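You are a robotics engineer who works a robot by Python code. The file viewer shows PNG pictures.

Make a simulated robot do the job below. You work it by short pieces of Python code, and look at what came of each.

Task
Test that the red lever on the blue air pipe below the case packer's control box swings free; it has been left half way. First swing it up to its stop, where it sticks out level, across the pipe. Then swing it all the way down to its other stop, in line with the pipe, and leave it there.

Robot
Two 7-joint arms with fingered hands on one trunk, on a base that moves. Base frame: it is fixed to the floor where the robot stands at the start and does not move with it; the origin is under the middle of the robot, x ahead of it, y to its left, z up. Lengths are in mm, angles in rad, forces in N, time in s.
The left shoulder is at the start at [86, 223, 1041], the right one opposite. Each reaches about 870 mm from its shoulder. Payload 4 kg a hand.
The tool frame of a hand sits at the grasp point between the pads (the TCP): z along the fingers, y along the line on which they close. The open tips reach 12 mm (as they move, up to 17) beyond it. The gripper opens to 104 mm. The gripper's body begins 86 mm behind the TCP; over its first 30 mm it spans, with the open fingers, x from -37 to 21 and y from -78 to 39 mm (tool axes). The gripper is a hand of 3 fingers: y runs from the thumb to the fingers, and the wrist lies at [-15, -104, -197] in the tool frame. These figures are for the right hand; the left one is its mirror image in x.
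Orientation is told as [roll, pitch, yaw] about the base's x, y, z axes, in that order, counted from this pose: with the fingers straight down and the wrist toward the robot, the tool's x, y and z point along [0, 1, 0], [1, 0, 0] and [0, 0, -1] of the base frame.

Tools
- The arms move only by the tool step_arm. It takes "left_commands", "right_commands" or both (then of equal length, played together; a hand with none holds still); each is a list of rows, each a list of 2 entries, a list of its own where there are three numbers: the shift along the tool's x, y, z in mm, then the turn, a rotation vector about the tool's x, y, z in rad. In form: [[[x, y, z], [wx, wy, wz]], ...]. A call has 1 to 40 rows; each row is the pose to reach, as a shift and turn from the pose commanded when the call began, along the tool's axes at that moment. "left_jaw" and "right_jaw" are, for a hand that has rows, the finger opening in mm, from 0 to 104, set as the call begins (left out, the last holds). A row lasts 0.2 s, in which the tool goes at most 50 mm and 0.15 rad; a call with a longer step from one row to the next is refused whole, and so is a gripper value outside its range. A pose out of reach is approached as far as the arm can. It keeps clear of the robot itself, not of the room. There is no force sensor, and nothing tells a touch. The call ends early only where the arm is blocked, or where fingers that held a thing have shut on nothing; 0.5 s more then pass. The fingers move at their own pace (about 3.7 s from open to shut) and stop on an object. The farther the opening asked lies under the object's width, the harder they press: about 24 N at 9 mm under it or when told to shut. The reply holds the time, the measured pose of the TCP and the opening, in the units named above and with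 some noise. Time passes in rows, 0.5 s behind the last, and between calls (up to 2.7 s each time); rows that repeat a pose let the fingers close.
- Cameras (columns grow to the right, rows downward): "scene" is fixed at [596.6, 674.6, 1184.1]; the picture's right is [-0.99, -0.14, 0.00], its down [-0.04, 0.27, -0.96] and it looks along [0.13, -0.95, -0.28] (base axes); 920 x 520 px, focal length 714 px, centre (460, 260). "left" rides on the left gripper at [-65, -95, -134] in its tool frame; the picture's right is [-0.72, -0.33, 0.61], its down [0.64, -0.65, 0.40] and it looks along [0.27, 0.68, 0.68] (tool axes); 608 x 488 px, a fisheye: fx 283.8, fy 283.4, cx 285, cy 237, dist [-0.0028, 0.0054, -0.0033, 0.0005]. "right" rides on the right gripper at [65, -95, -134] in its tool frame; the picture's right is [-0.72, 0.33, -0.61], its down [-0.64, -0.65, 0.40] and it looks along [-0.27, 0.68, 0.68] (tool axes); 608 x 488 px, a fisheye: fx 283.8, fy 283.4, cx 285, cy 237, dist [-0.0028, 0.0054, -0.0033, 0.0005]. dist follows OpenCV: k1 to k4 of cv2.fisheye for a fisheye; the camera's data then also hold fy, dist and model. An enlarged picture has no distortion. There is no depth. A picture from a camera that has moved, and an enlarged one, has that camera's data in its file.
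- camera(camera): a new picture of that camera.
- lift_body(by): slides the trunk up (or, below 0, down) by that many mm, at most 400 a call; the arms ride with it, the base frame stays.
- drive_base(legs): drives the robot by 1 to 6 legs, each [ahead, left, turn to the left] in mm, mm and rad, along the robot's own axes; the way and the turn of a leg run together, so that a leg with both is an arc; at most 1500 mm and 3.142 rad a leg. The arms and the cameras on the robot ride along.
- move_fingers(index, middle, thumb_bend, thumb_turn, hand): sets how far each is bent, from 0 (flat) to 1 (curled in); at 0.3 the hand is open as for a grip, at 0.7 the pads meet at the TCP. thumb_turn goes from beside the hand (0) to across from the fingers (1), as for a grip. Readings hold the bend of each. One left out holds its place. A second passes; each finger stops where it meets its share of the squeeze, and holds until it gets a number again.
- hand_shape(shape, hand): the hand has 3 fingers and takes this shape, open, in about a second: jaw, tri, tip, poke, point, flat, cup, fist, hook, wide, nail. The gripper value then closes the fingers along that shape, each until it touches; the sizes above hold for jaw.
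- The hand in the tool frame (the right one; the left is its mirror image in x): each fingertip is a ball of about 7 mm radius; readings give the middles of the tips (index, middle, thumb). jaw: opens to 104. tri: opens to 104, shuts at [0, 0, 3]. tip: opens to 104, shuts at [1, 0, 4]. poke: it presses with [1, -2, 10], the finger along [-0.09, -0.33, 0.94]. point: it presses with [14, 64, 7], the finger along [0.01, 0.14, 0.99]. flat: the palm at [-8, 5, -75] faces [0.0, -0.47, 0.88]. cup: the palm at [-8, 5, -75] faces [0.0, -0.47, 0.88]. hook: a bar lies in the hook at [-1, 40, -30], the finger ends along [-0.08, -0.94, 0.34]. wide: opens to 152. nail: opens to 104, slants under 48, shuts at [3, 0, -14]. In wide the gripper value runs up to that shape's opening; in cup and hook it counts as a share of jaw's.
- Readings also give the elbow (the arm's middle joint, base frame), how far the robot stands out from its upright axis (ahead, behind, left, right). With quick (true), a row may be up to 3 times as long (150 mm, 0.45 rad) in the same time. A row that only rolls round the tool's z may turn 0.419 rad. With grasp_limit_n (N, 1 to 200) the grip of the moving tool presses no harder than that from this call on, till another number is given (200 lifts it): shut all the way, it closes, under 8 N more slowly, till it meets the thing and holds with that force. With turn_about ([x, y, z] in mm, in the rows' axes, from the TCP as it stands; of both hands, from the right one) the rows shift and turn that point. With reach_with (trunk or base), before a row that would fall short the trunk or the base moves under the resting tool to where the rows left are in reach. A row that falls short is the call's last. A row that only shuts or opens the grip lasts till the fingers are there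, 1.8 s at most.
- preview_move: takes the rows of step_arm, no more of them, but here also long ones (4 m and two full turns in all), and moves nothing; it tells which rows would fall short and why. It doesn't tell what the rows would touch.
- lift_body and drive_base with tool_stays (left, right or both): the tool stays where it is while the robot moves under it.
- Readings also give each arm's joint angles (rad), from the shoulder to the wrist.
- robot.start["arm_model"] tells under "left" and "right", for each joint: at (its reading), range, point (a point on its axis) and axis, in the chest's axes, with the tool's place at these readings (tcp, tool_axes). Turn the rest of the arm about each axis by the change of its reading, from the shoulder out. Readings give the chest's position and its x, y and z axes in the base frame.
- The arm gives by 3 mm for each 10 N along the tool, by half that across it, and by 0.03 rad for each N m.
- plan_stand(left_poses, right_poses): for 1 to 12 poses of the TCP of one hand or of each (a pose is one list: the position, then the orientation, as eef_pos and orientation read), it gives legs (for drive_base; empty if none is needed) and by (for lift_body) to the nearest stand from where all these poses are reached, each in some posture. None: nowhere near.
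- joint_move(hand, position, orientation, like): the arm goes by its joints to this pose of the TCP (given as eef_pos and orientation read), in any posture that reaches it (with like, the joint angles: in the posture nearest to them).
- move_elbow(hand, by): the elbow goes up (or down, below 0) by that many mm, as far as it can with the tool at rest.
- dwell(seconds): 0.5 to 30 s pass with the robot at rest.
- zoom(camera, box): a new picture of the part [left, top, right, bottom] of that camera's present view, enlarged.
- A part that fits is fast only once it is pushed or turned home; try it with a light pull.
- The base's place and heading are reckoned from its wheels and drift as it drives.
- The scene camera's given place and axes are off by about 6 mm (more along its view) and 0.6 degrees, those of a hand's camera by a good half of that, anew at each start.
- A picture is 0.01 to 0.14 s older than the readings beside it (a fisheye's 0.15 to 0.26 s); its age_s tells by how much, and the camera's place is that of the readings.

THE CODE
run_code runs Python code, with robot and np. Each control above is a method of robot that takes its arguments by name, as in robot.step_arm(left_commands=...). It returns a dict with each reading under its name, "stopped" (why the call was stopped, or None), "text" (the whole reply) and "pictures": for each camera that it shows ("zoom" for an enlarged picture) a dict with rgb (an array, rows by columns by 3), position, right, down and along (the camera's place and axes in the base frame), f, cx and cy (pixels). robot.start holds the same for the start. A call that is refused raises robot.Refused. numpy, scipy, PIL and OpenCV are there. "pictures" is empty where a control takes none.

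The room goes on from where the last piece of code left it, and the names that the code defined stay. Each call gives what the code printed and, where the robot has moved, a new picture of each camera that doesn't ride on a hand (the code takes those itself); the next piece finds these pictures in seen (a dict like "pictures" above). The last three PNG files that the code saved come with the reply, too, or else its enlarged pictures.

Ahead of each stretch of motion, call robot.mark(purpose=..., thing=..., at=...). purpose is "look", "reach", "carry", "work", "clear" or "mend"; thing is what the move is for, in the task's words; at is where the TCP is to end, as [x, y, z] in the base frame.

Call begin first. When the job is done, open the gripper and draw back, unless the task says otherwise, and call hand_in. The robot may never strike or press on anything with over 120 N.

Request:
begin()

```text
The code runs in /workdir/runs/start0.
t: 0.0
left_eef_pos: [531.7, 239.3, 965.6]
left_orientation: [0.001, 0.002, -0.002]
left_opening: 103.8
left_shape: jaw
left_bend: [0.3, 0.3, 0.3, 0.97]
left_fingertips: [[-5.4, 58.3, 3.0], [11.4, 58.6, 4.0], [0.3, -59.4, 1.8]]
left_joint angles: [0.89, 1.189, -0.347, 2.135, 1.15, -1.707, 0.897]
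left_elbow: [268.4, 488.9, 1007.9]
right_eef_pos: [565.8, -231.7, 1037.3]
right_orientation: [0.0, 0.002, -0.002]
right_opening: 103.6
right_shape: jaw
right_bend: [0.3, 0.3, 0.3, 0.97]
right_fingertips: [[7.0, 58.0, 3.5], [-11.0, 58.9, 4.2], [0.4, -59.0, 1.7]]
right_joint angles: [1.201, 1.192, -0.518, 1.918, -1.89, 1.717, -2.293]
right_elbow: [297.4, -465.0, 1065.4]
trunk travel left (down, up): [-449.0, 491.0]
robot x, y, heading: [-3.5, 2.4, 0.006]
stands out: [642.0, 332.0, 565.0, 544.0]
chest position: [2.3, 1.5, 1033.0]
chest axes: [[1.0, 0.0, -0.0025], [0.0, 1.0, -0.0001], [0.0025, 0.0001, 1.0]]
at 0 s; pictures: scene
```

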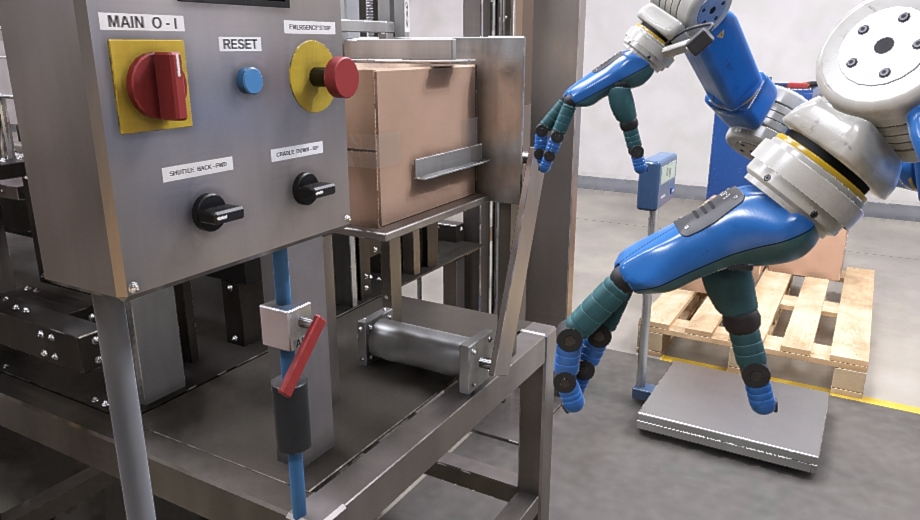

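```python
from PIL import Image
import cv2, json
print(robot.start.keys())
print(robot.start["arm_model"])
z=robot.zoom(camera="scene", box=[220,270,380,440])
Z0=z["pictures"]["zoom"]
print({k:v for k,v in Z0.items() if k!='rgb'}, Z0['rgb'].shape)
Image.fromarray(Z0['rgb']).save('z0.png')
L0=robot.camera(camera="left")["pictures"]["left"]
R0=robot.camera(camera="right")["pictures"]["right"]
print({k:v for k,v in L0.items() if k!='rgb'})
print({k:v for k,v in R0.items() if k!='rgb'})
Image.fromarray(L0['rgb']).save('l0.png')
Image.fromarray(R0['rgb']).save('r0.png')
```

```text
dict_keys(['stopped', 'text', 't', 'left_eef_pos', 'left_orientation', 'left_opening', 'left_shape', 'left_bend', 'left_fingertips', 'left_joint angles', 'left_elbow', 'right_eef_pos', 'right_orientation', 'right_opening', 'right_shape', 'right_bend', 'right_fingertips', 'right_joint angles', 'right_elbow', 'trunk travel left (down, up)', 'robot x, y, heading', 'stands out', 'chest position', 'chest axes', 'pictures', 'arm_model'])
{'left': {'at': [0.88942, 1.18874, -0.34802, 2.13506, 1.14947, -1.70676, 0.89658], 'range': [[-1.15192, 2.96706], [-0.40143, 2.56563], [-2.56563, 2.56563], [0.03491, 2.51327], [-2.86234, 2.86234], [-2.00713, 2.00713], [-3.00197, 3.00197]], 'point': [[67.4, 154.9, 1.1], [83.4, 222.6, 8.4], [130.5, 305.1, -5.9], [264.1, 486.3, -24.9], [331.4, 422.9, 28.4], [420.9, 254.6, 133.4], [454.1, 254.6, 89.6]], 'axis': [[0.0007, -0.9553, -0.2956], [0.628, -0.2296, 0.7436], [-0.49, -0.8589, 0.1487], [0.3542, -0.352, -0.8664], [-0.411, 0.7736, -0.4823], [-0.6217, -0.6248, -0.4723], [-0.6049, -0.0001, 0.7963]], 'slides': [False, False, False, False, False, False, False], 'tcp': [526.1, 239.5, -63.5], 'tool_axes': [[-0.0005, 1.0, -0.0002], [1.0, 0.0005, 0.0038], [0.0038, -0.0002, -1.0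]]}, 'right': {'at': [1.20096, 1.19276, -0.51819, 1.91864, -1.89019, 1.71758, -2.29354], 'range': [[-1.15192, 2.96706], [-0.40143, 2.56563], [-2.56563, 2.56563], [0.03491, 2.51327], [-2.86234, 2.86234], [-2.00713, 2.00713], [-3.00197, 3.00197]], 'point': [[67.4, -155.1, 1.0], [86.6, -221.2, 13.7], [142.8, -299.1, 15.1], [293.9, -465.9, 35.0], [361.6, -407.7, 93.5], [455.8, -246.3, 205.0], [489.0, -246.3, 161.3]], 'axis': [[-0.0007, -0.9554, 0.2954], [-0.3592, -0.2755, -0.8917], [0.5848, -0.811, 0.0149], [-0.4539, -0.3119, 0.8347], [0.4327, 0.7417, 0.5125], [-0.597, 0.6617, -0.4536], [0.605, 0.0, -0.7962]], 'slides': [False, False, False, False, False, False, False], 'tcp': [561.0, -231.2, 8.2], 'tool_axes': [[0.0003, 1.0, 0.0002], [1.0, -0.0003, 0.004], [0.004, 0.0002, -1.0]]}}
{'position': array([ 596.6,  674.6, 1184.1]), 'right': array([-0.9902, -0.1396,  0.    ]), 'down': array([-0.0386,  0.2738, -0.961 ]), 'along': array([ 0.1342, -0.9516, -0.2765]), 'f': 2185.1, 'cx': 949.4, 'cy': -30.6, 'age_s': 0.08} (520, 920, 3)
{'position': array([ 435.4,  175.4, 1101.9]), 'right': array([-0.326 , -0.721 , -0.6114]), 'down': array([-0.654 ,  0.6391, -0.4049]), 'along': array([ 0.6827,  0.2678, -0.6799]), 'f': 283.8, 'cx': 285.0, 'cy': 237.0, 'fy': 283.4, 'dist': array([-0.0028,  0.0054, -0.0033,  0.0005]), 'model': 'fisheye', 'age_s': 0.219}
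{'position': array([ 471.7, -166.5, 1172.1]), 'right': array([ 0.3274, -0.7188,  0.6134]), 'down': array([-0.6538, -0.6409, -0.4021]), 'along': array([ 0.6821, -0.2694, -0.6798]), 'f': 283.8, 'cx': 285.0, 'cy': 237.0, 'fy': 283.4, 'dist': array([-0.0028,  0.0054, -0.0033,  0.0005]), 'model': 'fisheye', 'age_s': 0.205}
at 0 s; pictures: z0.png, l0.png, r0.png
```

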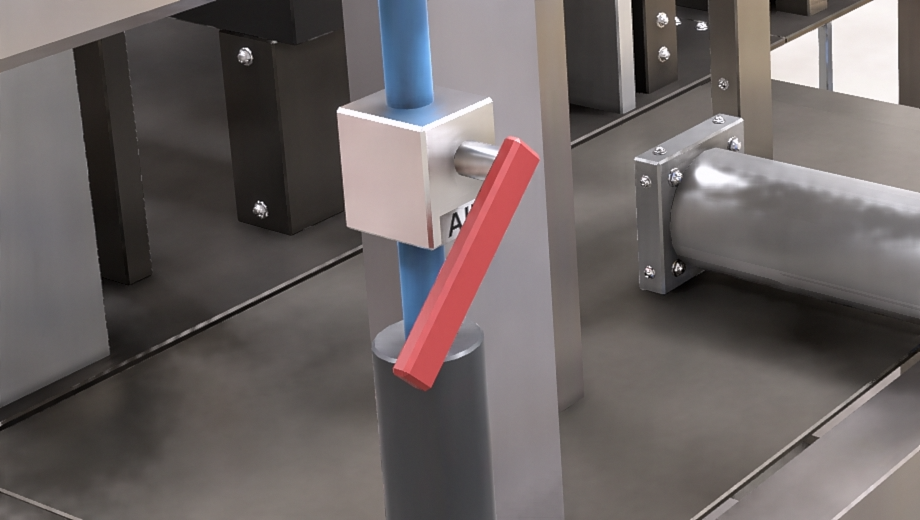

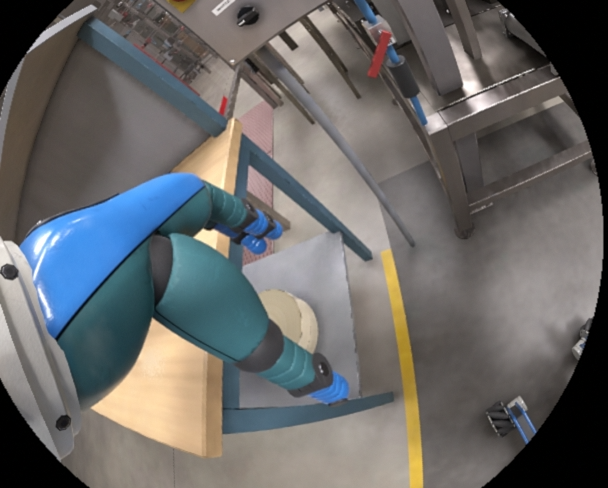

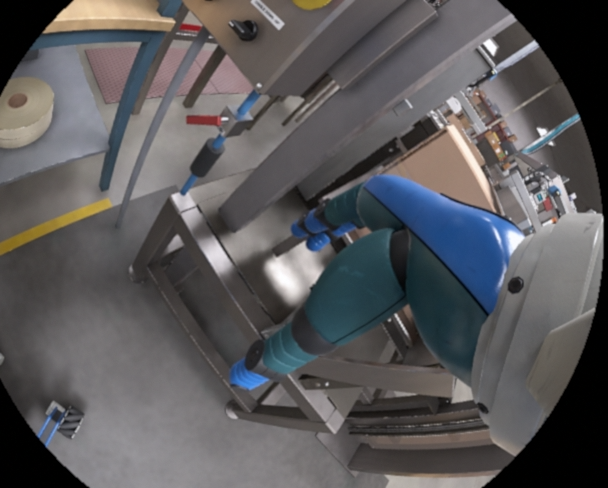

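```python
ZL=robot.zoom(camera="left", box=[340,0,440,100])["pictures"]["zoom"]
ZR=robot.zoom(camera="right", box=[170,80,270,180])["pictures"]["zoom"]
ZS=robot.zoom(camera="scene", box=[245,295,345,405])["pictures"]["zoom"]
for n,p in (('zl',ZL),('zr',ZR),('zs',ZS)):
    print({k:v for k,v in p.items() if k!='rgb'}, p['rgb'].shape)
    Image.fromarray(p['rgb']).save(n+'.png')
```

```text
{'position': array([ 435.4,  175.4, 1101.9]), 'right': array([-0.326 , -0.721 , -0.6114]), 'down': array([-0.654 ,  0.6391, -0.4049]), 'along': array([ 0.6827,  0.2678, -0.6799]), 'f': 791.2, 'cx': -116.7, 'cy': 1029.1, 'age_s': 0.219} (608, 608, 3)
{'position': array([ 471.7, -166.5, 1172.1]), 'right': array([ 0.3274, -0.7188,  0.6134]), 'down': array([-0.6538, -0.6409, -0.4021]), 'along': array([ 0.6821, -0.2694, -0.6798]), 'f': 1328.2, 'cx': 660.8, 'cy': 878.6, 'age_s': 0.205} (608, 608, 3)
{'position': array([ 596.6,  674.6, 1184.1]), 'right': array([-0.9902, -0.1396,  0.    ]), 'down': array([-0.0386,  0.2738, -0.961 ]), 'along': array([ 0.1342, -0.9516, -0.2765]), 'f': 3376.9, 'cx': 1240.0, 'cy': -165.5, 'age_s': 0.08} (520, 920, 3)
at 0 s; pictures: zl.png, zr.png, zs.png
```

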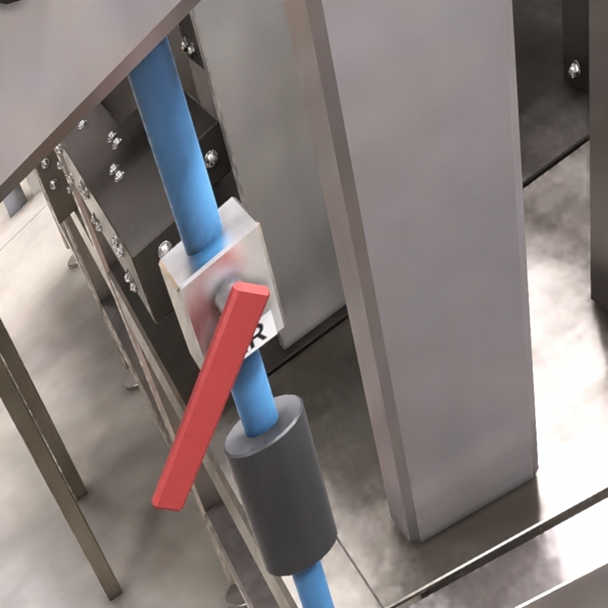

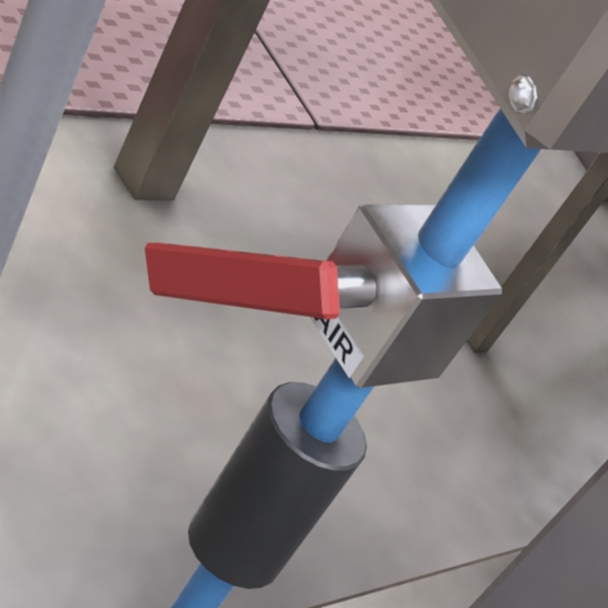

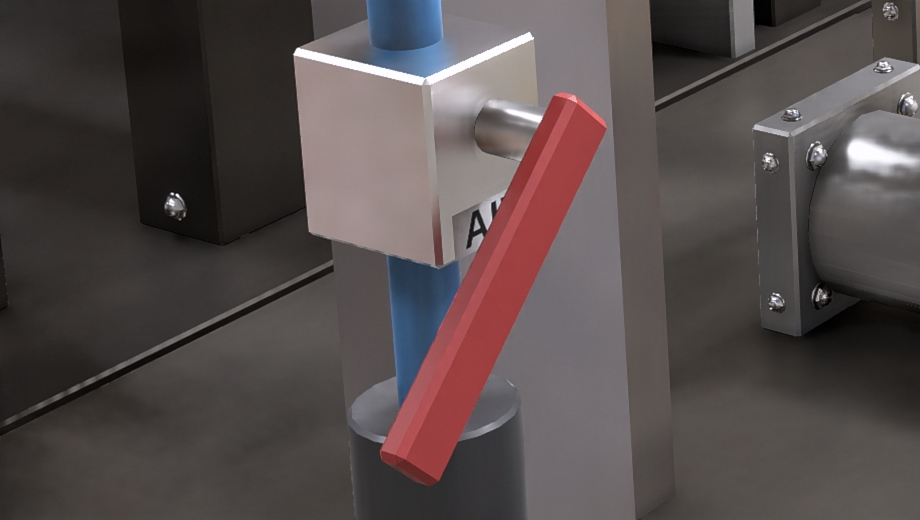

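```python
np.set_printoptions(precision=3,suppress=True)
def ray(p,uv):
    d=np.array(p['along'])+np.array(p['right'])*(uv[0]-p['cx'])/p['f']+np.array(p['down'])*(uv[1]-p['cy'])/p['f']
    return np.array(p['position'],float), d/np.linalg.norm(d)
def tri(obs):
    A=np.zeros((3,3));b=np.zeros(3);rs=[ray(p,uv) for p,uv in obs]
    for o,d in rs:
        M=np.eye(3)-np.outer(d,d);A+=M;b+=M@o
    X=np.linalg.solve(A,b)
    return X,[round(float(np.linalg.norm(np.cross(X-o,d))),1) for o,d in rs]
def proj(p,X):
    v=np.array(X)-p['position']
    return np.array([p['cx']+p['f']*(v@p['right'])/(v@p['along']),p['cy']+p['f']*(v@p['down'])/(v@p['along'])])
pts={
'lev_piv_up':[(ZS,(576,99)),(ZL,(240,292)),(ZR,(322,266))],
'lev_piv_lo':[(ZS,(605,127)),(ZL,(267,295)),(ZR,(323,315))],
'lev_tip_up':[(ZS,(405,459)),(ZL,(159,507)),(ZR,(147,249))],
'lev_tip_lo':[(ZS,(438,481)),(ZL,(181,509)),(ZR,(150,291))],
'cube_tfl':[(ZS,(428,83)),(ZL,(181,290)),(ZR,(361,207))],
'cube_tfr':[(ZS,(533,36)),(ZL,(259,224)),(ZR,(421,295))],
'cube_tbl':[(ZS,(296,51)),(ZL,(160,262))],
'cube_tbr':[(ZL,(234,198)),(ZR,(499,291))],
'cube_bfr':[(ZL,(284,328)),(ZR,(362,386))],
}
P={}
for k,o in pts.items():
    P[k],e=tri(o);print(k,P[k],e, tri(o[-2:]))
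```

```text
lev_piv_up [866.694 -73.272 887.645] [4.7, 4.6, 1.7] (array([872.235, -73.307, 881.853]), [0.5, 0.5])
lev_piv_lo [862.825 -82.556 877.352] [4.4, 3.8, 2.2] (array([867.734, -82.681, 871.932]), [0.4, 0.4])
lev_tip_up [892.191 -12.839 819.419] [3.8, 4.5, 1.8] (array([899.207, -12.143, 812.498]), [0.6, 0.6])
lev_tip_lo [888.075 -21.678 809.818] [3.6, 4.1, 2.0] (array([894.611, -21.145, 803.151]), [0.1, 0.1])
cube_tfl [901.336 -66.202 892.853] [4.5, 3.7, 2.2] (array([906.074, -66.104, 887.889]), [0.3, 0.3])
cube_tfr [ 886.741 -100.923  893.772] [4.4, 3.7, 1.6] (array([ 890.902, -101.149,  889.104]), [0.2, 0.2])
cube_tbl [939.507 -78.083 895.862] [3.8, 3.8] (array([939.507, -78.083, 895.862]), [3.8, 3.8])
cube_tbr [ 929.368 -116.434  889.411] [0.6, 0.6] (array([ 929.368, -116.434,  889.411]), [0.6, 0.6])
cube_bfr [ 894.686 -101.98   838.734] [0.8, 0.8] (array([ 894.686, -101.98 ,  838.734]), [0.8, 0.8])
at 0 s; pictures: none, as the robot has not moved
```

```python
S0=robot.start['pictures']['scene']
def fray(p,uv):
    if p.get('model')=='fisheye':
        x=(uv[0]-p['cx'])/p['f'];y=(uv[1]-p['cy'])/p['fy'];td=np.hypot(x,y);t=td;k=p['dist']
        for _ in range(20): t=td/(1+k[0]*t**2+k[1]*t**4+k[2]*t**6+k[3]*t**8)
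        d=np.cos(t)*p['along']+np.sin(t)*(x*p['right']+y*p['down'])/max(td,1e-9)
        return np.array(p['position'],float),d/np.linalg.norm(d)
    d=np.array(p['along'])+np.array(p['right'])*(uv[0]-p['cx'])/p['f']+np.array(p['down'])*(uv[1]-p['cy'])/p['f']
    return np.array(p['position'],float), d/np.linalg.norm(d)
ray=fray
env={
'floor thing':[(L0,(515,405)),(R0,(55,410))],
'post foot':[(L0,(413,245)),(R0,(119,226))],
'frame foot':[(L0,(464,234)),(R0,(137,275))],
'frame top corner':[(L0,(428,132)),(R0,(171,195))],
'yellow end':[(L0,(388,251)),(R0,(108,203))],
'table leg':[(L0,(369,258)),(R0,(105,190))],
'box screw BL':[(S0,(134,288)),(L0,(232,62))],
'box screw BR':[(S0,(347,219)),(R0,(258,86))],
'sel L':[(S0,(215,212)),(L0,(248,16))],
'sel R':[(S0,(312,188)),(R0,(245,30))],
}
for k,o in env.items(): print(k,*tri(o))
def onz(p,uv,z=0):
    o,d=ray(p,uv);return o+d*(z-o[2])/d[2]
print('table leg 2',onz(L0,(393,398)), 'other floor thing',onz(L0,(583,345)),'frame foot2',onz(R0,(233,410)))
A=robot.zoom(camera="left", box=[440,290,608,470])["pictures"]["zoom"]
B=robot.zoom(camera="left", box=[150,0,450,150])["pictures"]["zoom"]
C=robot.zoom(camera="right", box=[140,0,360,220])["pictures"]["zoom"]
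for n,p in (('a',A),('b',B),('c',C)):
    Image.fromarray(p['rgb']).save(n+'.png')
```

```text
floor thing [ -822.691   -31.742 -5496.545] [41.6, 41.6]
post foot [1034.047  103.029  -58.157] [5.6, 5.6]
frame foot [ 922.299 -108.142  -91.104] [5.3, 5.3]
frame top corner [893.146 -75.243 594.28 ] [2.2, 2.2]
yellow end [1059.483  207.487   -3.499] [2.1, 2.1]
table leg [1154.86   305.499 -107.943] [1.0, 1.0]
box screw BL [939.207 160.441 998.507] [1.4, 1.4]
box screw BR [ 835.516 -101.696  998.562] [4.1, 4.1]
sel L [ 897.648   91.932 1047.026] [3.1, 3.1]
sel R [ 850.14   -31.881 1045.747] [5.1, 5.1]
table leg 2 [517.419 509.612   0.   ] other floor thing [ 227.627 -172.022    0.   ] frame foot2 [ 630.464 -777.363    0.   ]
at 0 s; pictures: a.png, b.png, c.png
```

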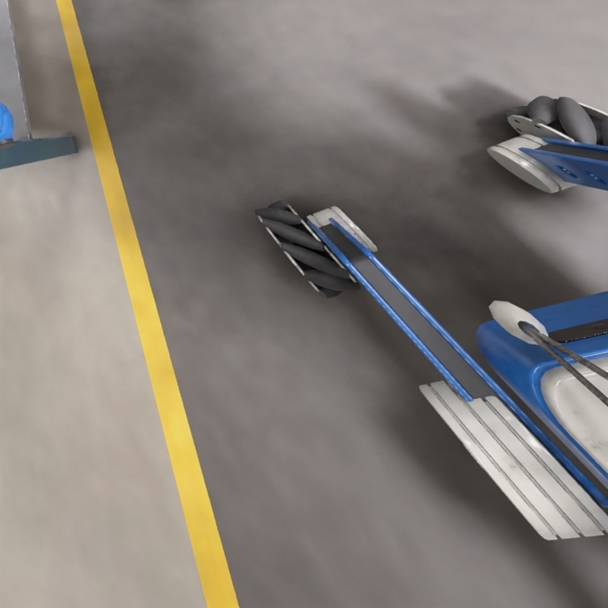

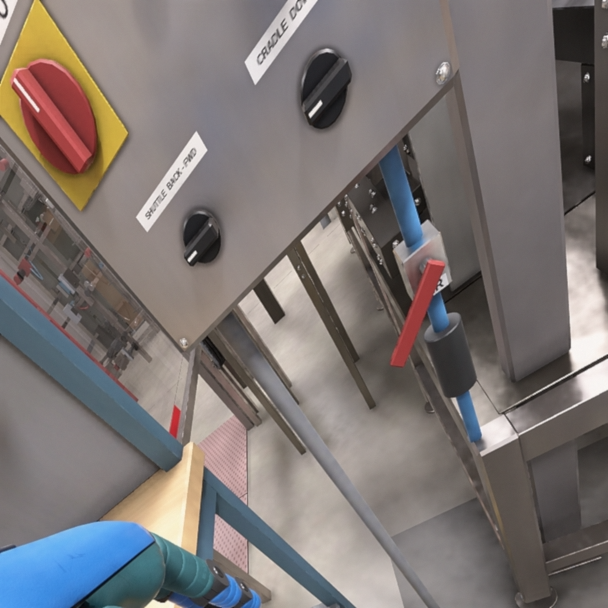

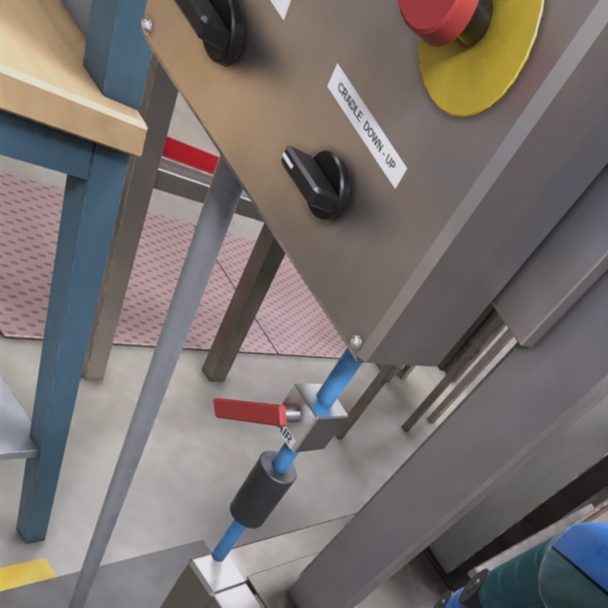

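```python
print('screw BL',tri([(B,(184,343)),(C,(147,25))]))
print('screw BR',tri([(B,(442,73)),(C,(355,342))]))
print('table corner',tri([(B,(190,441)),(C,(147,126))]))
ZL2=robot.zoom(camera="left", box=[352,12,422,82])["pictures"]["zoom"]
ZR2=robot.zoom(camera="right", box=[182,86,256,160])["pictures"]["zoom"]
for n,p in (('a',ZL2),('b',ZR2)):
    print({k:v for k,v in p.items() if k!='rgb'}, p['rgb'].shape)
    Image.fromarray(p['rgb']).resize((1216,1216),Image.LANCZOS).save(n+'.png')
```

```text
screw BL (array([951.24 , 158.627, 989.964]), [3.4, 3.4])
screw BR (array([ 839.068, -100.472,  993.776]), [1.8, 1.8])
table corner (array([1123.017,  252.838,  851.584]), [4.2, 4.2])
{'position': array([ 435.4,  175.4, 1101.9]), 'right': array([-0.326, -0.721, -0.611]), 'down': array([-0.654,  0.639, -0.405]), 'along': array([ 0.683,  0.268, -0.68 ]), 'f': 1165.9, 'cx': -258.5, 'cy': 1333.9, 'age_s': 0.219} (608, 608, 3)
{'position': array([ 471.7, -166.5, 1172.1]), 'right': array([ 0.327, -0.719,  0.613]), 'down': array([-0.654, -0.641, -0.402]), 'along': array([ 0.682, -0.269, -0.68 ]), 'f': 1776.3, 'cx': 773.1, 'cy': 1104.3, 'age_s': 0.205} (608, 608, 3)
at 0 s; pictures: a.png, b.png
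```

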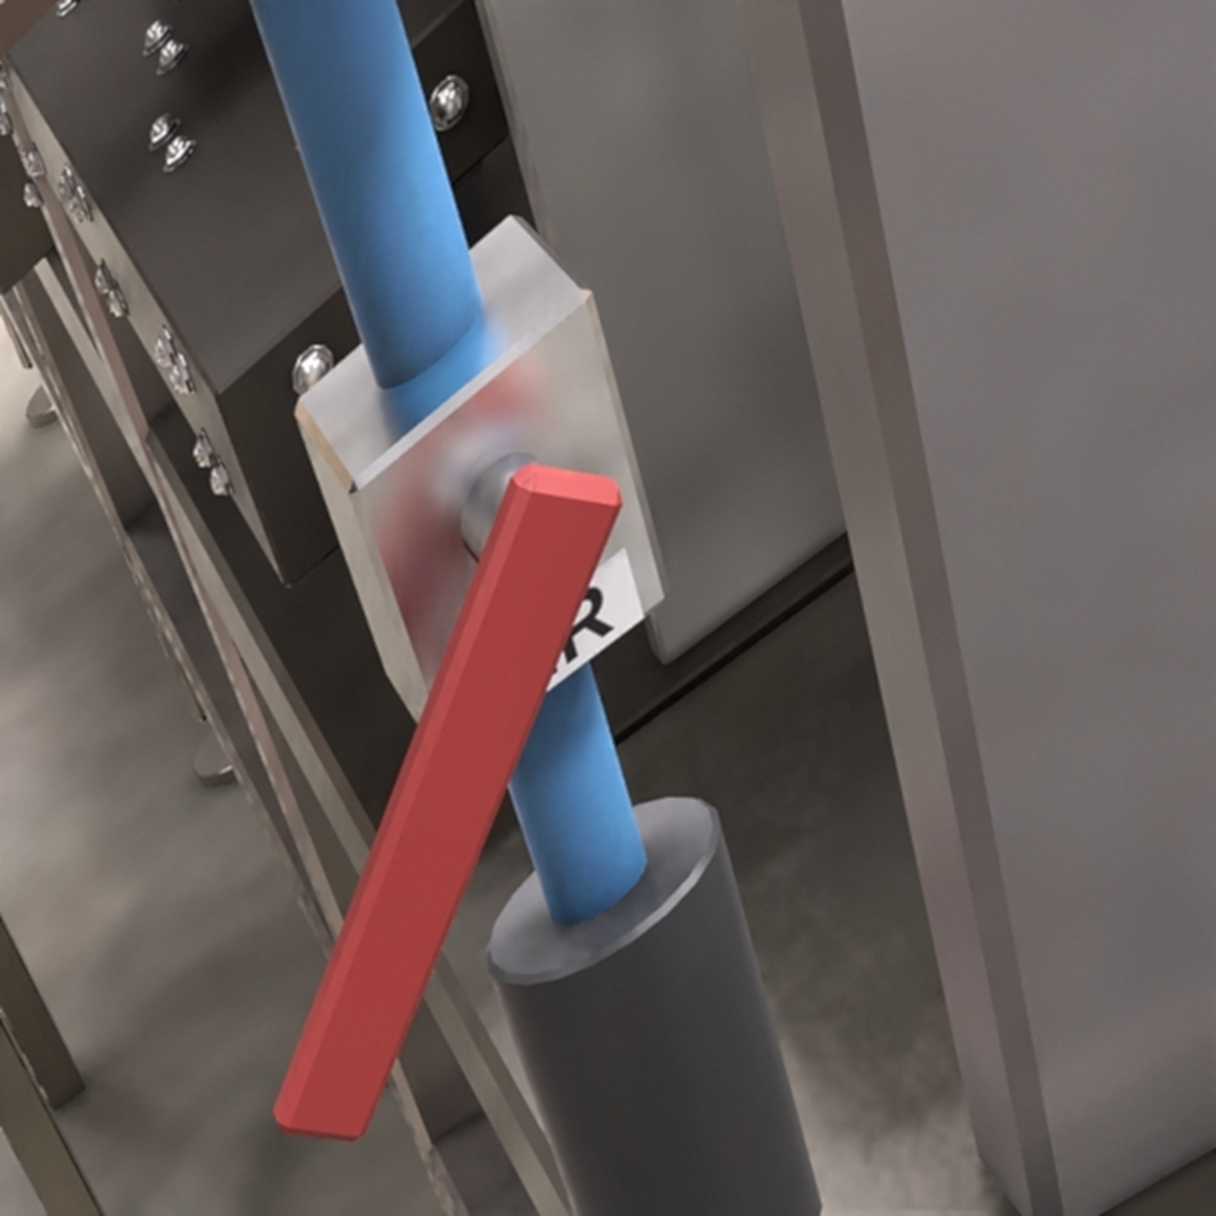

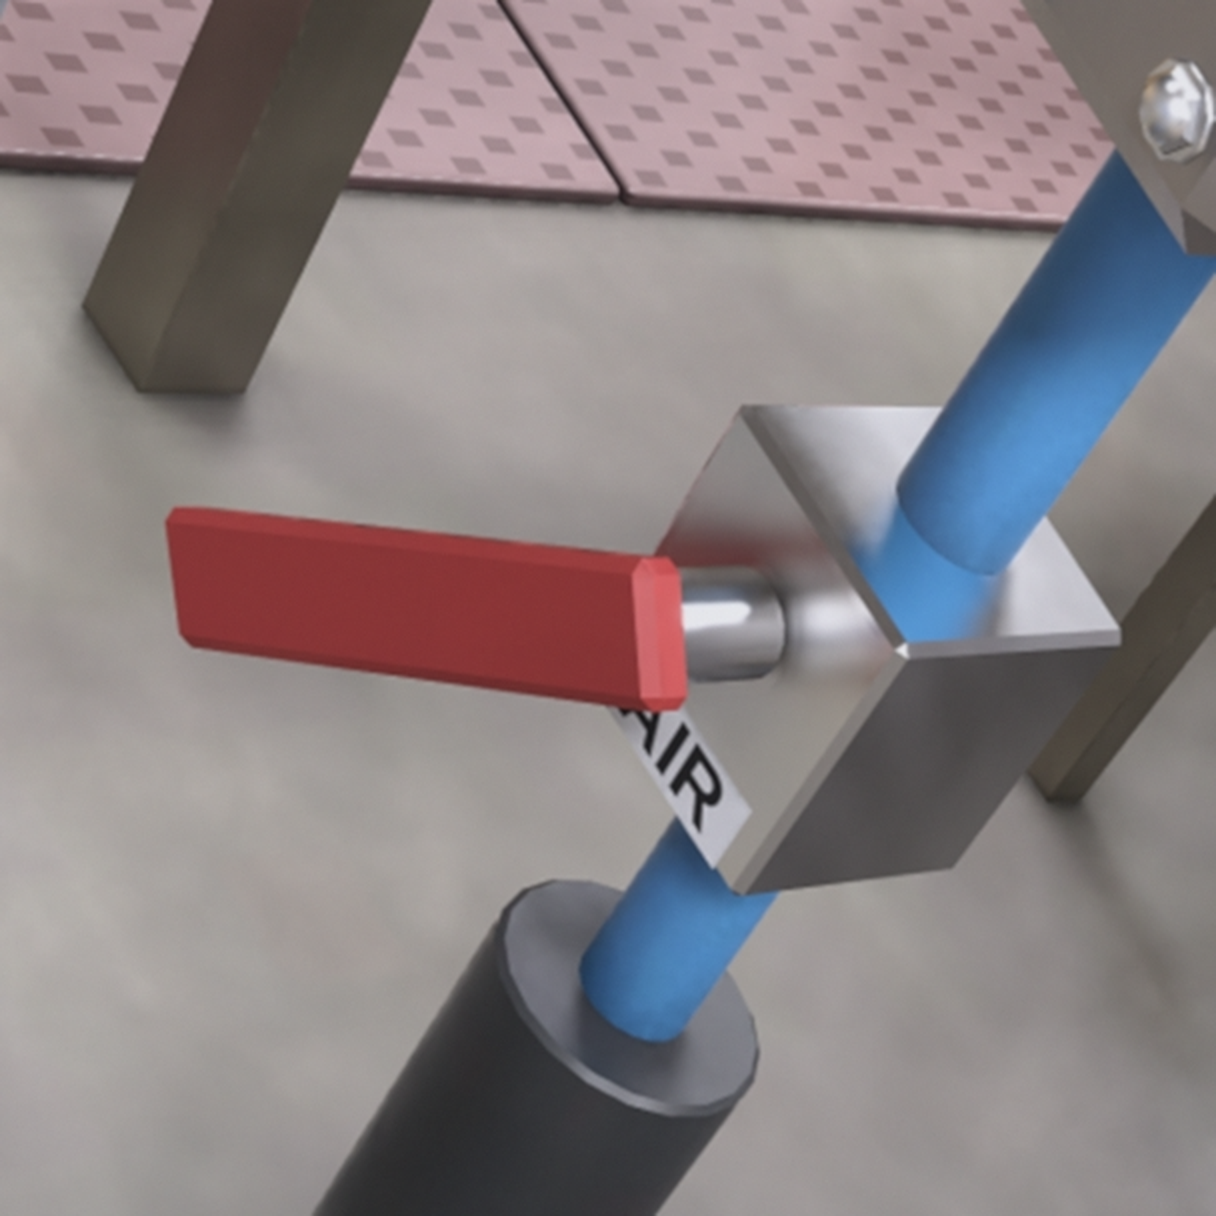

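```python
from scipy.optimize import least_squares
from scipy.spatial.transform import Rotation as Rot, Slerp
def frame(yaw):
    return np.array([np.cos(yaw),np.sin(yaw),0]),np.array([-np.sin(yaw),np.cos(yaw),0]),np.array([0,0,1.])
names=['ox','oy','oz','yaw','a','h','d','s','b','Lt','hw','th','sn','su1','su2','sz']
x0=np.array([898,-84,864,-0.41,19,24,40,30,10,88,6.5,0.8,-45,-40,245,130])
def model(x,th=None):
    O=x[:3];n,u,w=frame(x[3]);a,h,d,s,b,Lt,hw,t,sn,su1,su2,sz=x[4:16]
    if th is not None:t=th
    e=u*np.cos(t)-w*np.sin(t);g=u*np.sin(t)+w*np.cos(t);F=O-s*n
    return dict(tfl=O+a*u+h*w,tfr=O-a*u+h*w,bfl=O+a*u-h*w,bfr=O-a*u-h*w,tbl=O+a*u+h*w+d*n,tbr=O-a*u+h*w+d*n,bbl=O+a*u-h*w+d*n,bbr=O-a*u-h*w+d*n,
      pu=F-b*e+hw*g,pl=F-b*e-hw*g,tu=F+Lt*e+hw*g,tl=F+Lt*e-hw*g,sBR=O+sn*n+su1*u+sz*w,sBL=O+sn*n+su2*u+sz*w)
h2=lambda d:{k:((v[0]+.5)/2-.5,(v[1]+.5)/2-.5) for k,v in d.items()}
OBS=[(0,ZL2,h2(dict(pu=(530,494),pl=(610,505),tu=(290,1128),tl=(358,1134),tfl=(355,488),tfr=(587,293),tbl=(299,402),tbr=(515,216),bfr=(663,598)))),
(1,ZR2,h2(dict(pu=(632,573),pl=(638,695),tu=(168,522),tl=(181,634),tfl=(744,407),tfr=(903,651),tbr=(1119,636),bfr=(740,892),bbr=(955,867),sBR=(1178,110)))),
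(2,ZS,dict(pu=(577,101),pl=(606,127),tu=(407,460),tl=(439,480),tfl=(427,83),tfr=(533,36),tbl=(296,52),bfl=(441,266),bbl=(309,233))),
(0,B,dict(sBL=(184,343),sBR=(442,73))),(1,C,dict(sBL=(147,25))),(2,S0,dict(sBL=(134,288),sBR=(347,219)))]
def adj(p,c):
    q=dict(p);M=np.array([p['right'],p['down'],p['along']]).T
    M2=M@Rot.from_rotvec(c[3:]).as_matrix()
    q['position']=np.array(p['position'])+M@c[:3];q['right'],q['down'],q['along']=M2.T;return q
sig=np.array([[2.5,2.5,3,.005,.005,.005]]*2+[[5,5,8,.008,.008,.008]])
def res(v):
    m=model(v[:16]);cs=v[16:].reshape(3,6);r=[]
    for ci,p,ob in OBS:
        q=adj(p,cs[ci])
        for k,uv in ob.items():
            o,d=ray(q,uv);r+=list(np.cross(m[k]-o,d)/(0.8 if k[0]=='s' else 0.4))
    return np.r_[r,(cs/sig).ravel()]
sol=least_squares(res,np.r_[x0,np.zeros(18)],x_scale='jac')
cov=np.linalg.inv(sol.jac.T@sol.jac)
for k,v,s in zip(names,sol.x,np.sqrt(np.diag(cov))):print(k,round(v,3),round(s,3))
print(sol.x[16:].reshape(3,6),sol.cost)
X=sol.x[:16].copy();CS=sol.x[16:].reshape(3,6).copy()
print('table',onz(L0,(236,119),880),onz(L0,(205,457),880),onz(L0,(222,457),850))
```

```text
ox 880.988 4.448
oy -73.737 2.468
oz 885.579 3.204
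yaw -0.407 0.004
a 18.89 0.212
h 22.667 0.236
d 42.034 0.557
s 25.835 0.395
b 12.164 0.301
Lt 79.308 0.705
hw 6.712 0.144
th 0.771 0.003
sn -45.643 1.002
su1 -39.848 0.733
su2 230.925 1.973
sz 120.179 1.215
[[ 3.071 -2.78  -1.951  0.01  -0.008 -0.01 ]
 [-3.512 -2.793 -4.472  0.016 -0.001  0.001]
 [-5.691  3.691 13.438  0.004  0.015  0.028]] 177.49329399714247
table [1031.686  242.     880.   ] [470.341 479.307 880.   ] [468.282 484.355 850.   ]
at 0 s; pictures: none, as the robot has not moved
```

```python
names=['ox','oy','oz','yaw','a','h','d','s','b','Lt','hw','th','sn','su1','su2','sz','off']
x0=np.array([898,-84,870,-0.41,19,24,40,30,10,88,6.5,0.8,-45,-40,245,130,5])
def model(x,th=None):
    O=x[:3];n,u,w=frame(x[3]);a,h,d,s,b,Lt,hw,t,sn,su1,su2,sz,off=x[4:17]
    if th is not None:t=th
    e=u*np.cos(t)-w*np.sin(t);g=u*np.sin(t)+w*np.cos(t);F=O-s*n;Q=O-off*w
    return dict(tfl=Q+a*u+h*w,tfr=Q-a*u+h*w,bfl=Q+a*u-h*w,bfr=Q-a*u-h*w,tbl=Q+a*u+h*w+d*n,tbr=Q-a*u+h*w+d*n,bbl=Q+a*u-h*w+d*n,bbr=Q-a*u-h*w+d*n,
      pu=F-b*e+hw*g,pl=F-b*e-hw*g,tu=F+Lt*e+hw*g,tl=F+Lt*e-hw*g,sBR=O+sn*n+su1*u+sz*w,sBL=O+sn*n+su2*u+sz*w)
def res(v):
    m=model(v[:17]);cs=v[17:].reshape(3,6);r=[]
    for ci,p,ob in OBS:
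        q=adj(p,cs[ci])
        for k,uv in ob.items():
            o,d=ray(q,uv);r+=list(np.cross(m[k]-o,d)/(0.8 if k[0]=='s' else 0.4))
    return np.r_[r,(cs/sig).ravel()]
sol=least_squares(res,np.r_[x0,np.zeros(18)],x_scale='jac')
cov=np.linalg.inv(sol.jac.T@sol.jac)
for k,v,s in zip(names,sol.x,np.sqrt(np.diag(cov))):print(k,round(v,3),round(s,3))
print(sol.x[17:].reshape(3,6),sol.cost)
X=sol.x[:17].copy();CS=sol.x[17:].reshape(3,6).copy()
def overlay(p,c,x,fn,th=None,k=2):
    q=adj(p,c);im=cv2.resize(np.ascontiguousarray(p['rgb']),None,fx=k,fy=k,interpolation=cv2.INTER_CUBIC)
    n,u,w=frame(x[3])
    pp=lambda Y:tuple(int(round(v)) for v in (proj(q,Y)+.5)*k-.5)
    for kk,Y in model(x,th).items(): cv2.circle(im,pp(Y),4,(0,255,0),1)
    for t in np.linspace(0,6.28,30): cv2.circle(im,pp(x[:3]-n+7*(u*np.cos(t)+w*np.sin(t))),1,(255,255,0),1)
    cv2.circle(im,pp(x[:3]-x[7]*n),4,(255,255,0),1)
    Image.fromarray(im).save(fn)
overlay(ZL2,CS[0],X,'a.png');overlay(ZR2,CS[1],X,'b.png');overlay(ZS,CS[2],X,'c.png')
```

```text
ox 896.192 4.594
oy -77.947 2.518
oz 872.954 3.353
yaw -0.381 0.005
a 19.103 0.216
h 24.097 0.254
d 43.358 0.564
s 29.933 0.472
b 7.733 0.402
Lt 86.002 0.815
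hw 7.005 0.146
th 0.791 0.003
sn -46.01 1.03
su1 -38.033 0.739
su2 239.09 2.046
sz 119.86 1.243
off 7.706 0.446
[[ 0.748 -1.304  3.735 -0.003 -0.001 -0.002]
 [-0.248  0.837 -5.958  0.003 -0.008  0.002]
 [-4.201  2.174  4.032 -0.01   0.     0.002]] 13.747994620627528
at 0 s; pictures: a.png, b.png, c.png
```

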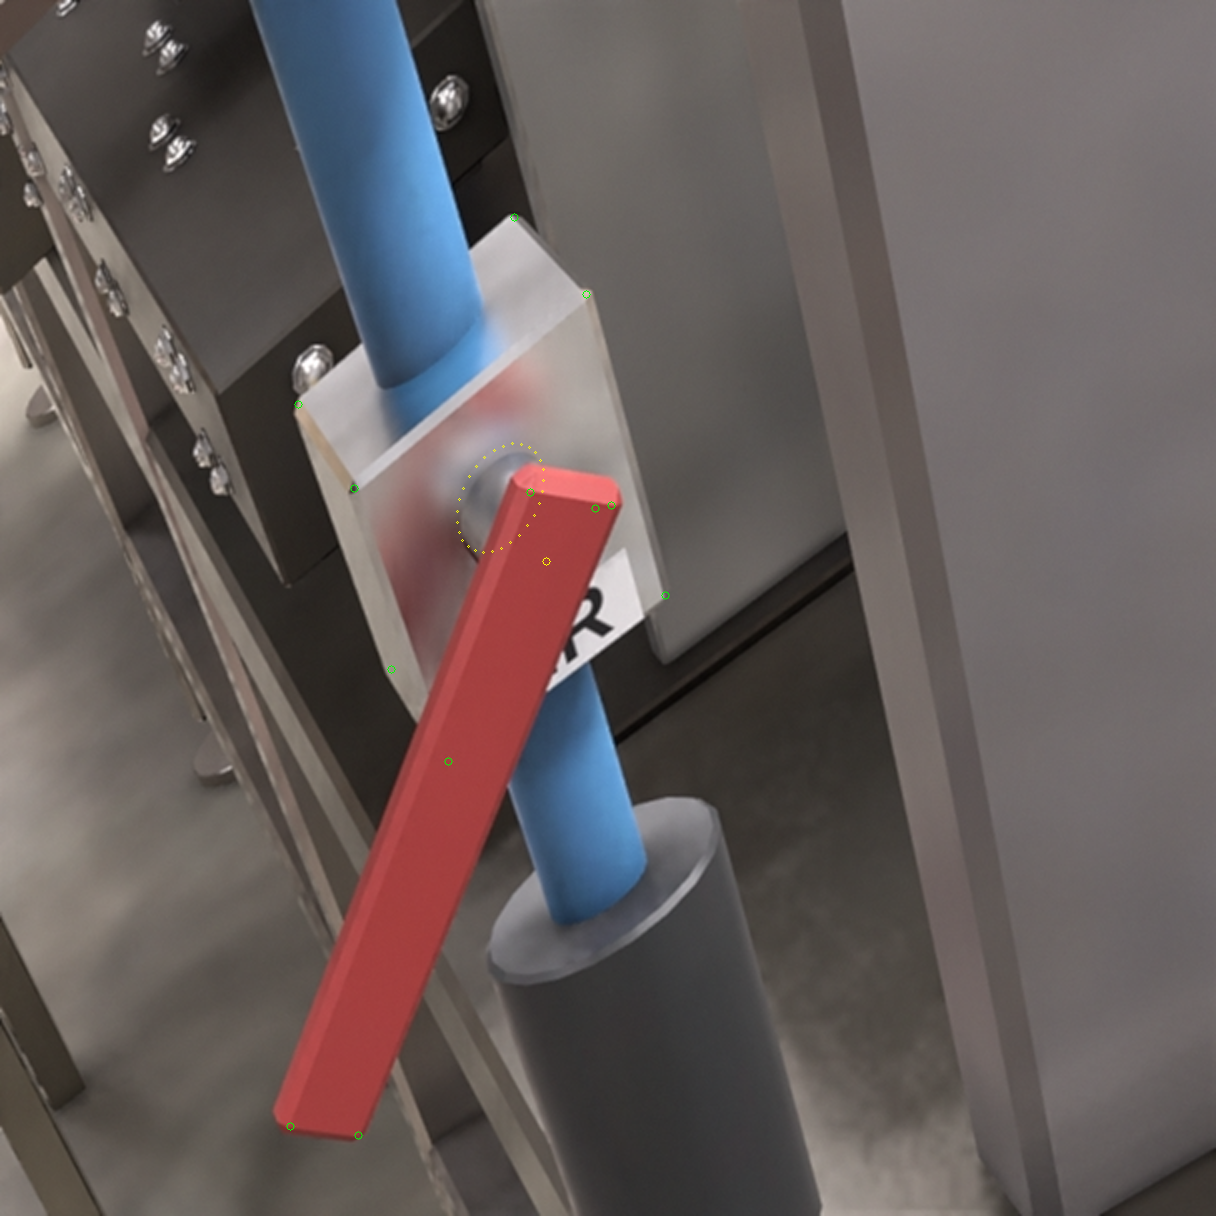

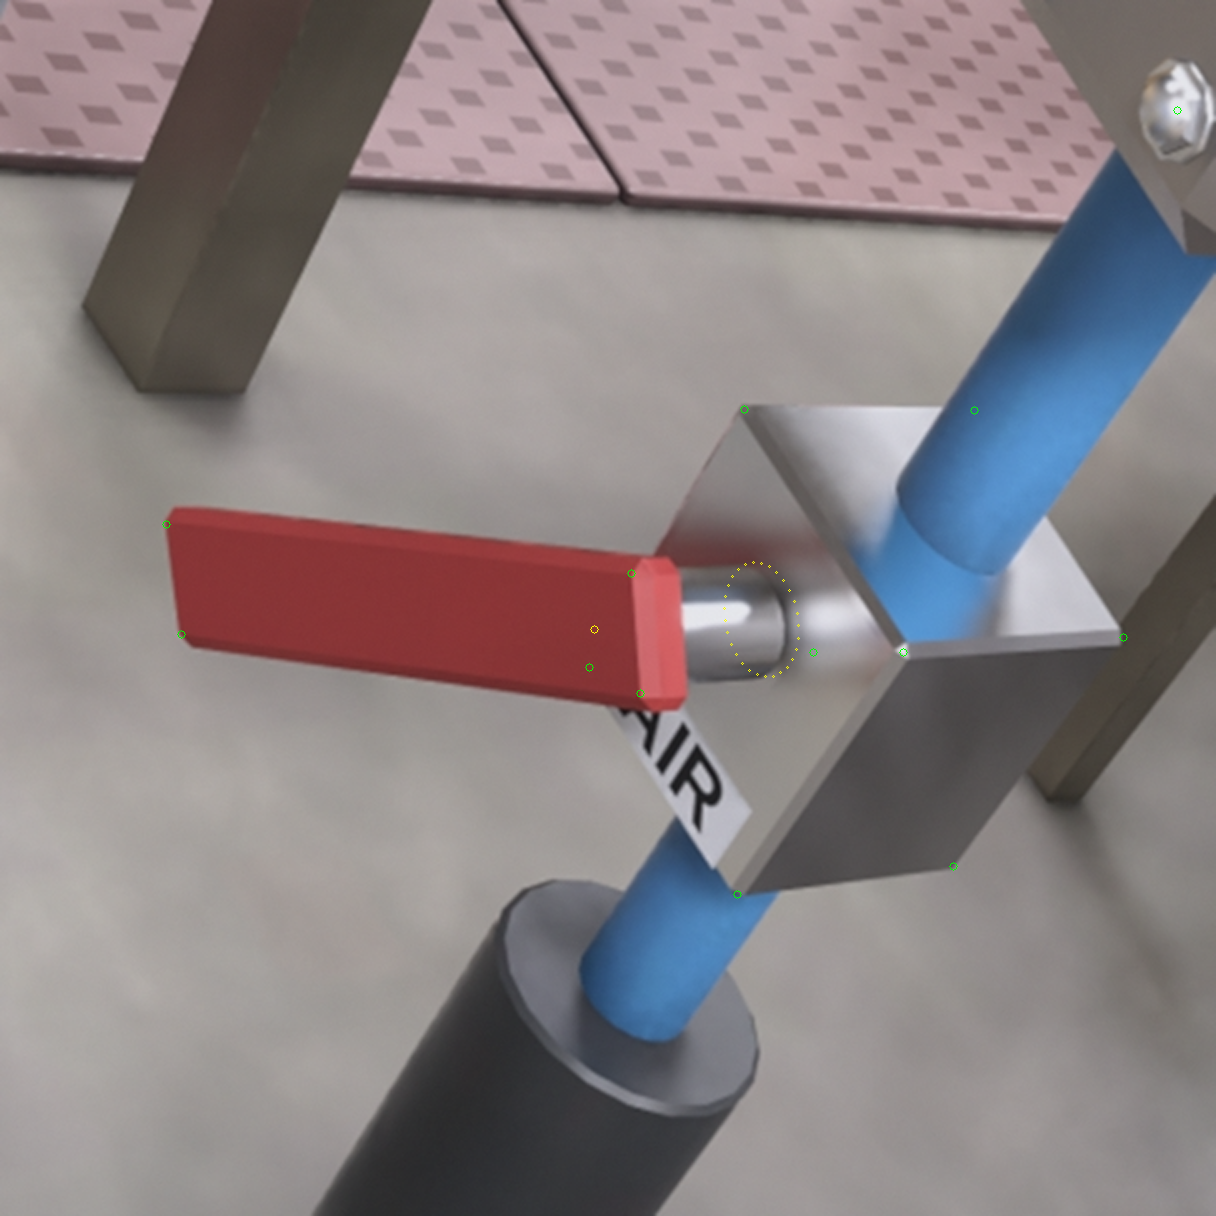

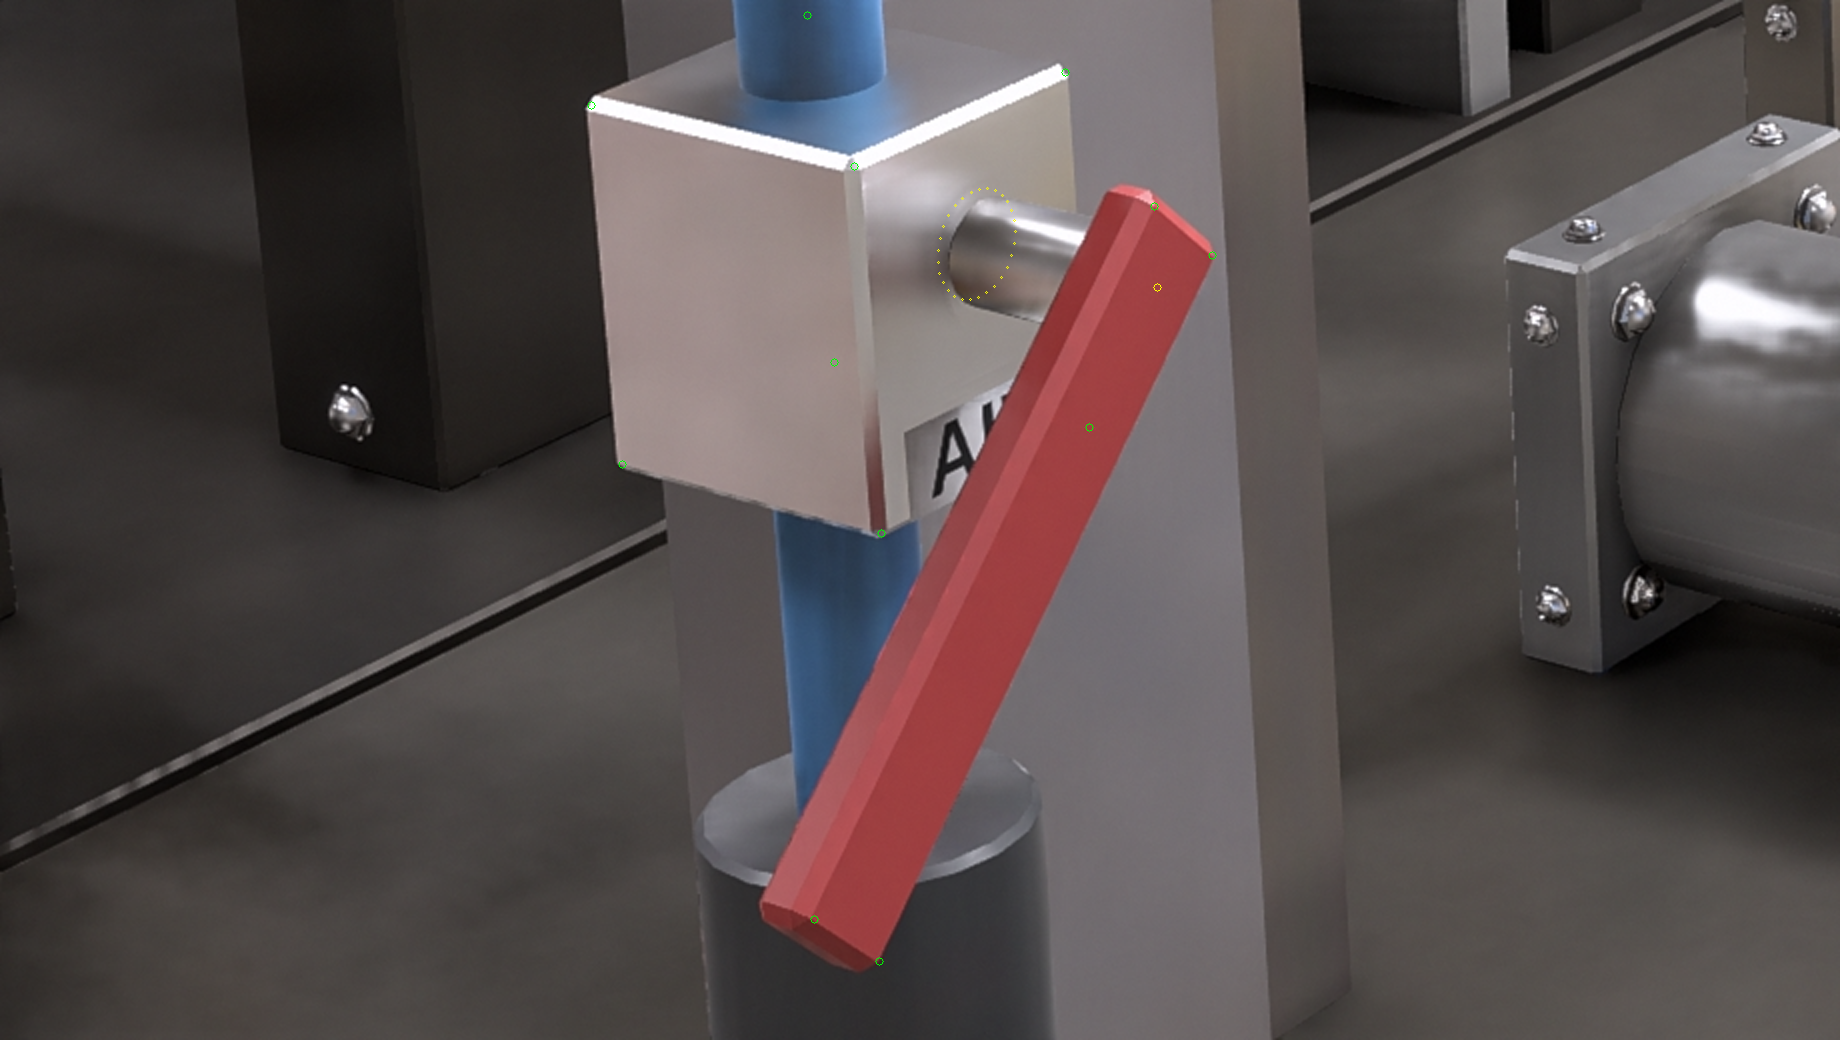

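```python
R0m=np.array([[0,1,0],[1,0,0],[0,0,-1.]]).T
def ori2R(o): return Rot.from_euler('xyz',o).as_matrix()@R0m
def R2ori(R): return Rot.from_matrix(R@R0m.T).as_euler('xyz')
AM=robot.start['arm_model']
def fk(hand,q,full=False):
    m=AM[hand];R=np.eye(3);t=np.zeros(3);ps=[];ax=[]
    for i in range(7):
        p=np.array(m['point'][i]);a=np.array(m['axis'][i]);a=a/np.linalg.norm(a)
        ps.append(R@p+t);ax.append(R@a)
        Ri=Rot.from_rotvec(a*(q[i]-m['at'][i])).as_matrix()
        t=R@(p-Ri@p)+t;R=R@Ri
    T=R@np.array(m['tcp'])+t;RR=R@np.array(m['tool_axes']).T
    return (T,RR,np.array(ps),np.array(ax)) if full else (T,RR)
def ik(hand,p,R,q0,it=60):
    q=np.array(q0,float);rg=np.array(AM[hand]['range'])
    for _ in range(it):
        T,RR,ps,ax=fk(hand,q,True)
        e=np.r_[(p-T)/300,Rot.from_matrix(R@RR.T).as_rotvec()]
        if np.linalg.norm(e)<1e-3:break
        J=np.r_[np.cross(ax,T-ps).T/300,ax.T]
        dq=J.T@np.linalg.solve(J@J.T+1e-3*np.eye(6),e)
        dq*=min(1,0.3/np.abs(dq).max())
        q=np.clip(q+dq,rg[:,0]+.03,rg[:,1]-.03)
    return q,np.linalg.norm(e)
def gpose(x,th,sgn=1,r=62,dep=25,back=0,tilt=0,lean=0):
    O=x[:3];n,u,w=frame(x[3]);e=u*np.cos(th)-w*np.sin(th);g=u*np.sin(th)+w*np.cos(th)
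    y=sgn*g;R=np.array([np.cross(y,n),y,n]).T@Rot.from_rotvec([0,tilt,0]).as_matrix()@Rot.from_rotvec([lean,0,0]).as_matrix()
    return O-dep*n+r*e-back*R[:,2],R
for hand in ('left','right'):
  for sgn in (1,-1):
    ps=[gpose(X,t,sgn) for t in (-0.05,0.4,0.79,1.2,1.62)]+[gpose(X,t,sgn,back=100) for t in (0.79,1.57)]
    L=[list(map(float,p))+list(map(float,R2ori(R))) for p,R in ps]
    r=robot.plan_stand(**{hand+'_poses':L});print(hand,sgn,r['text'])
```

```text
left 1 legs: [[225.0, -75.0, 0.0]]
by: 0.0
left -1 legs: [[150.0, -75.0, 0.0]]
by: -100.0
right 1 legs: [[225.0, 75.0, 0.0]]
by: 0.0
right -1 legs: [[225.0, 150.0, 0.0]]
by: 0.0
at 0 s; pictures: scene
```

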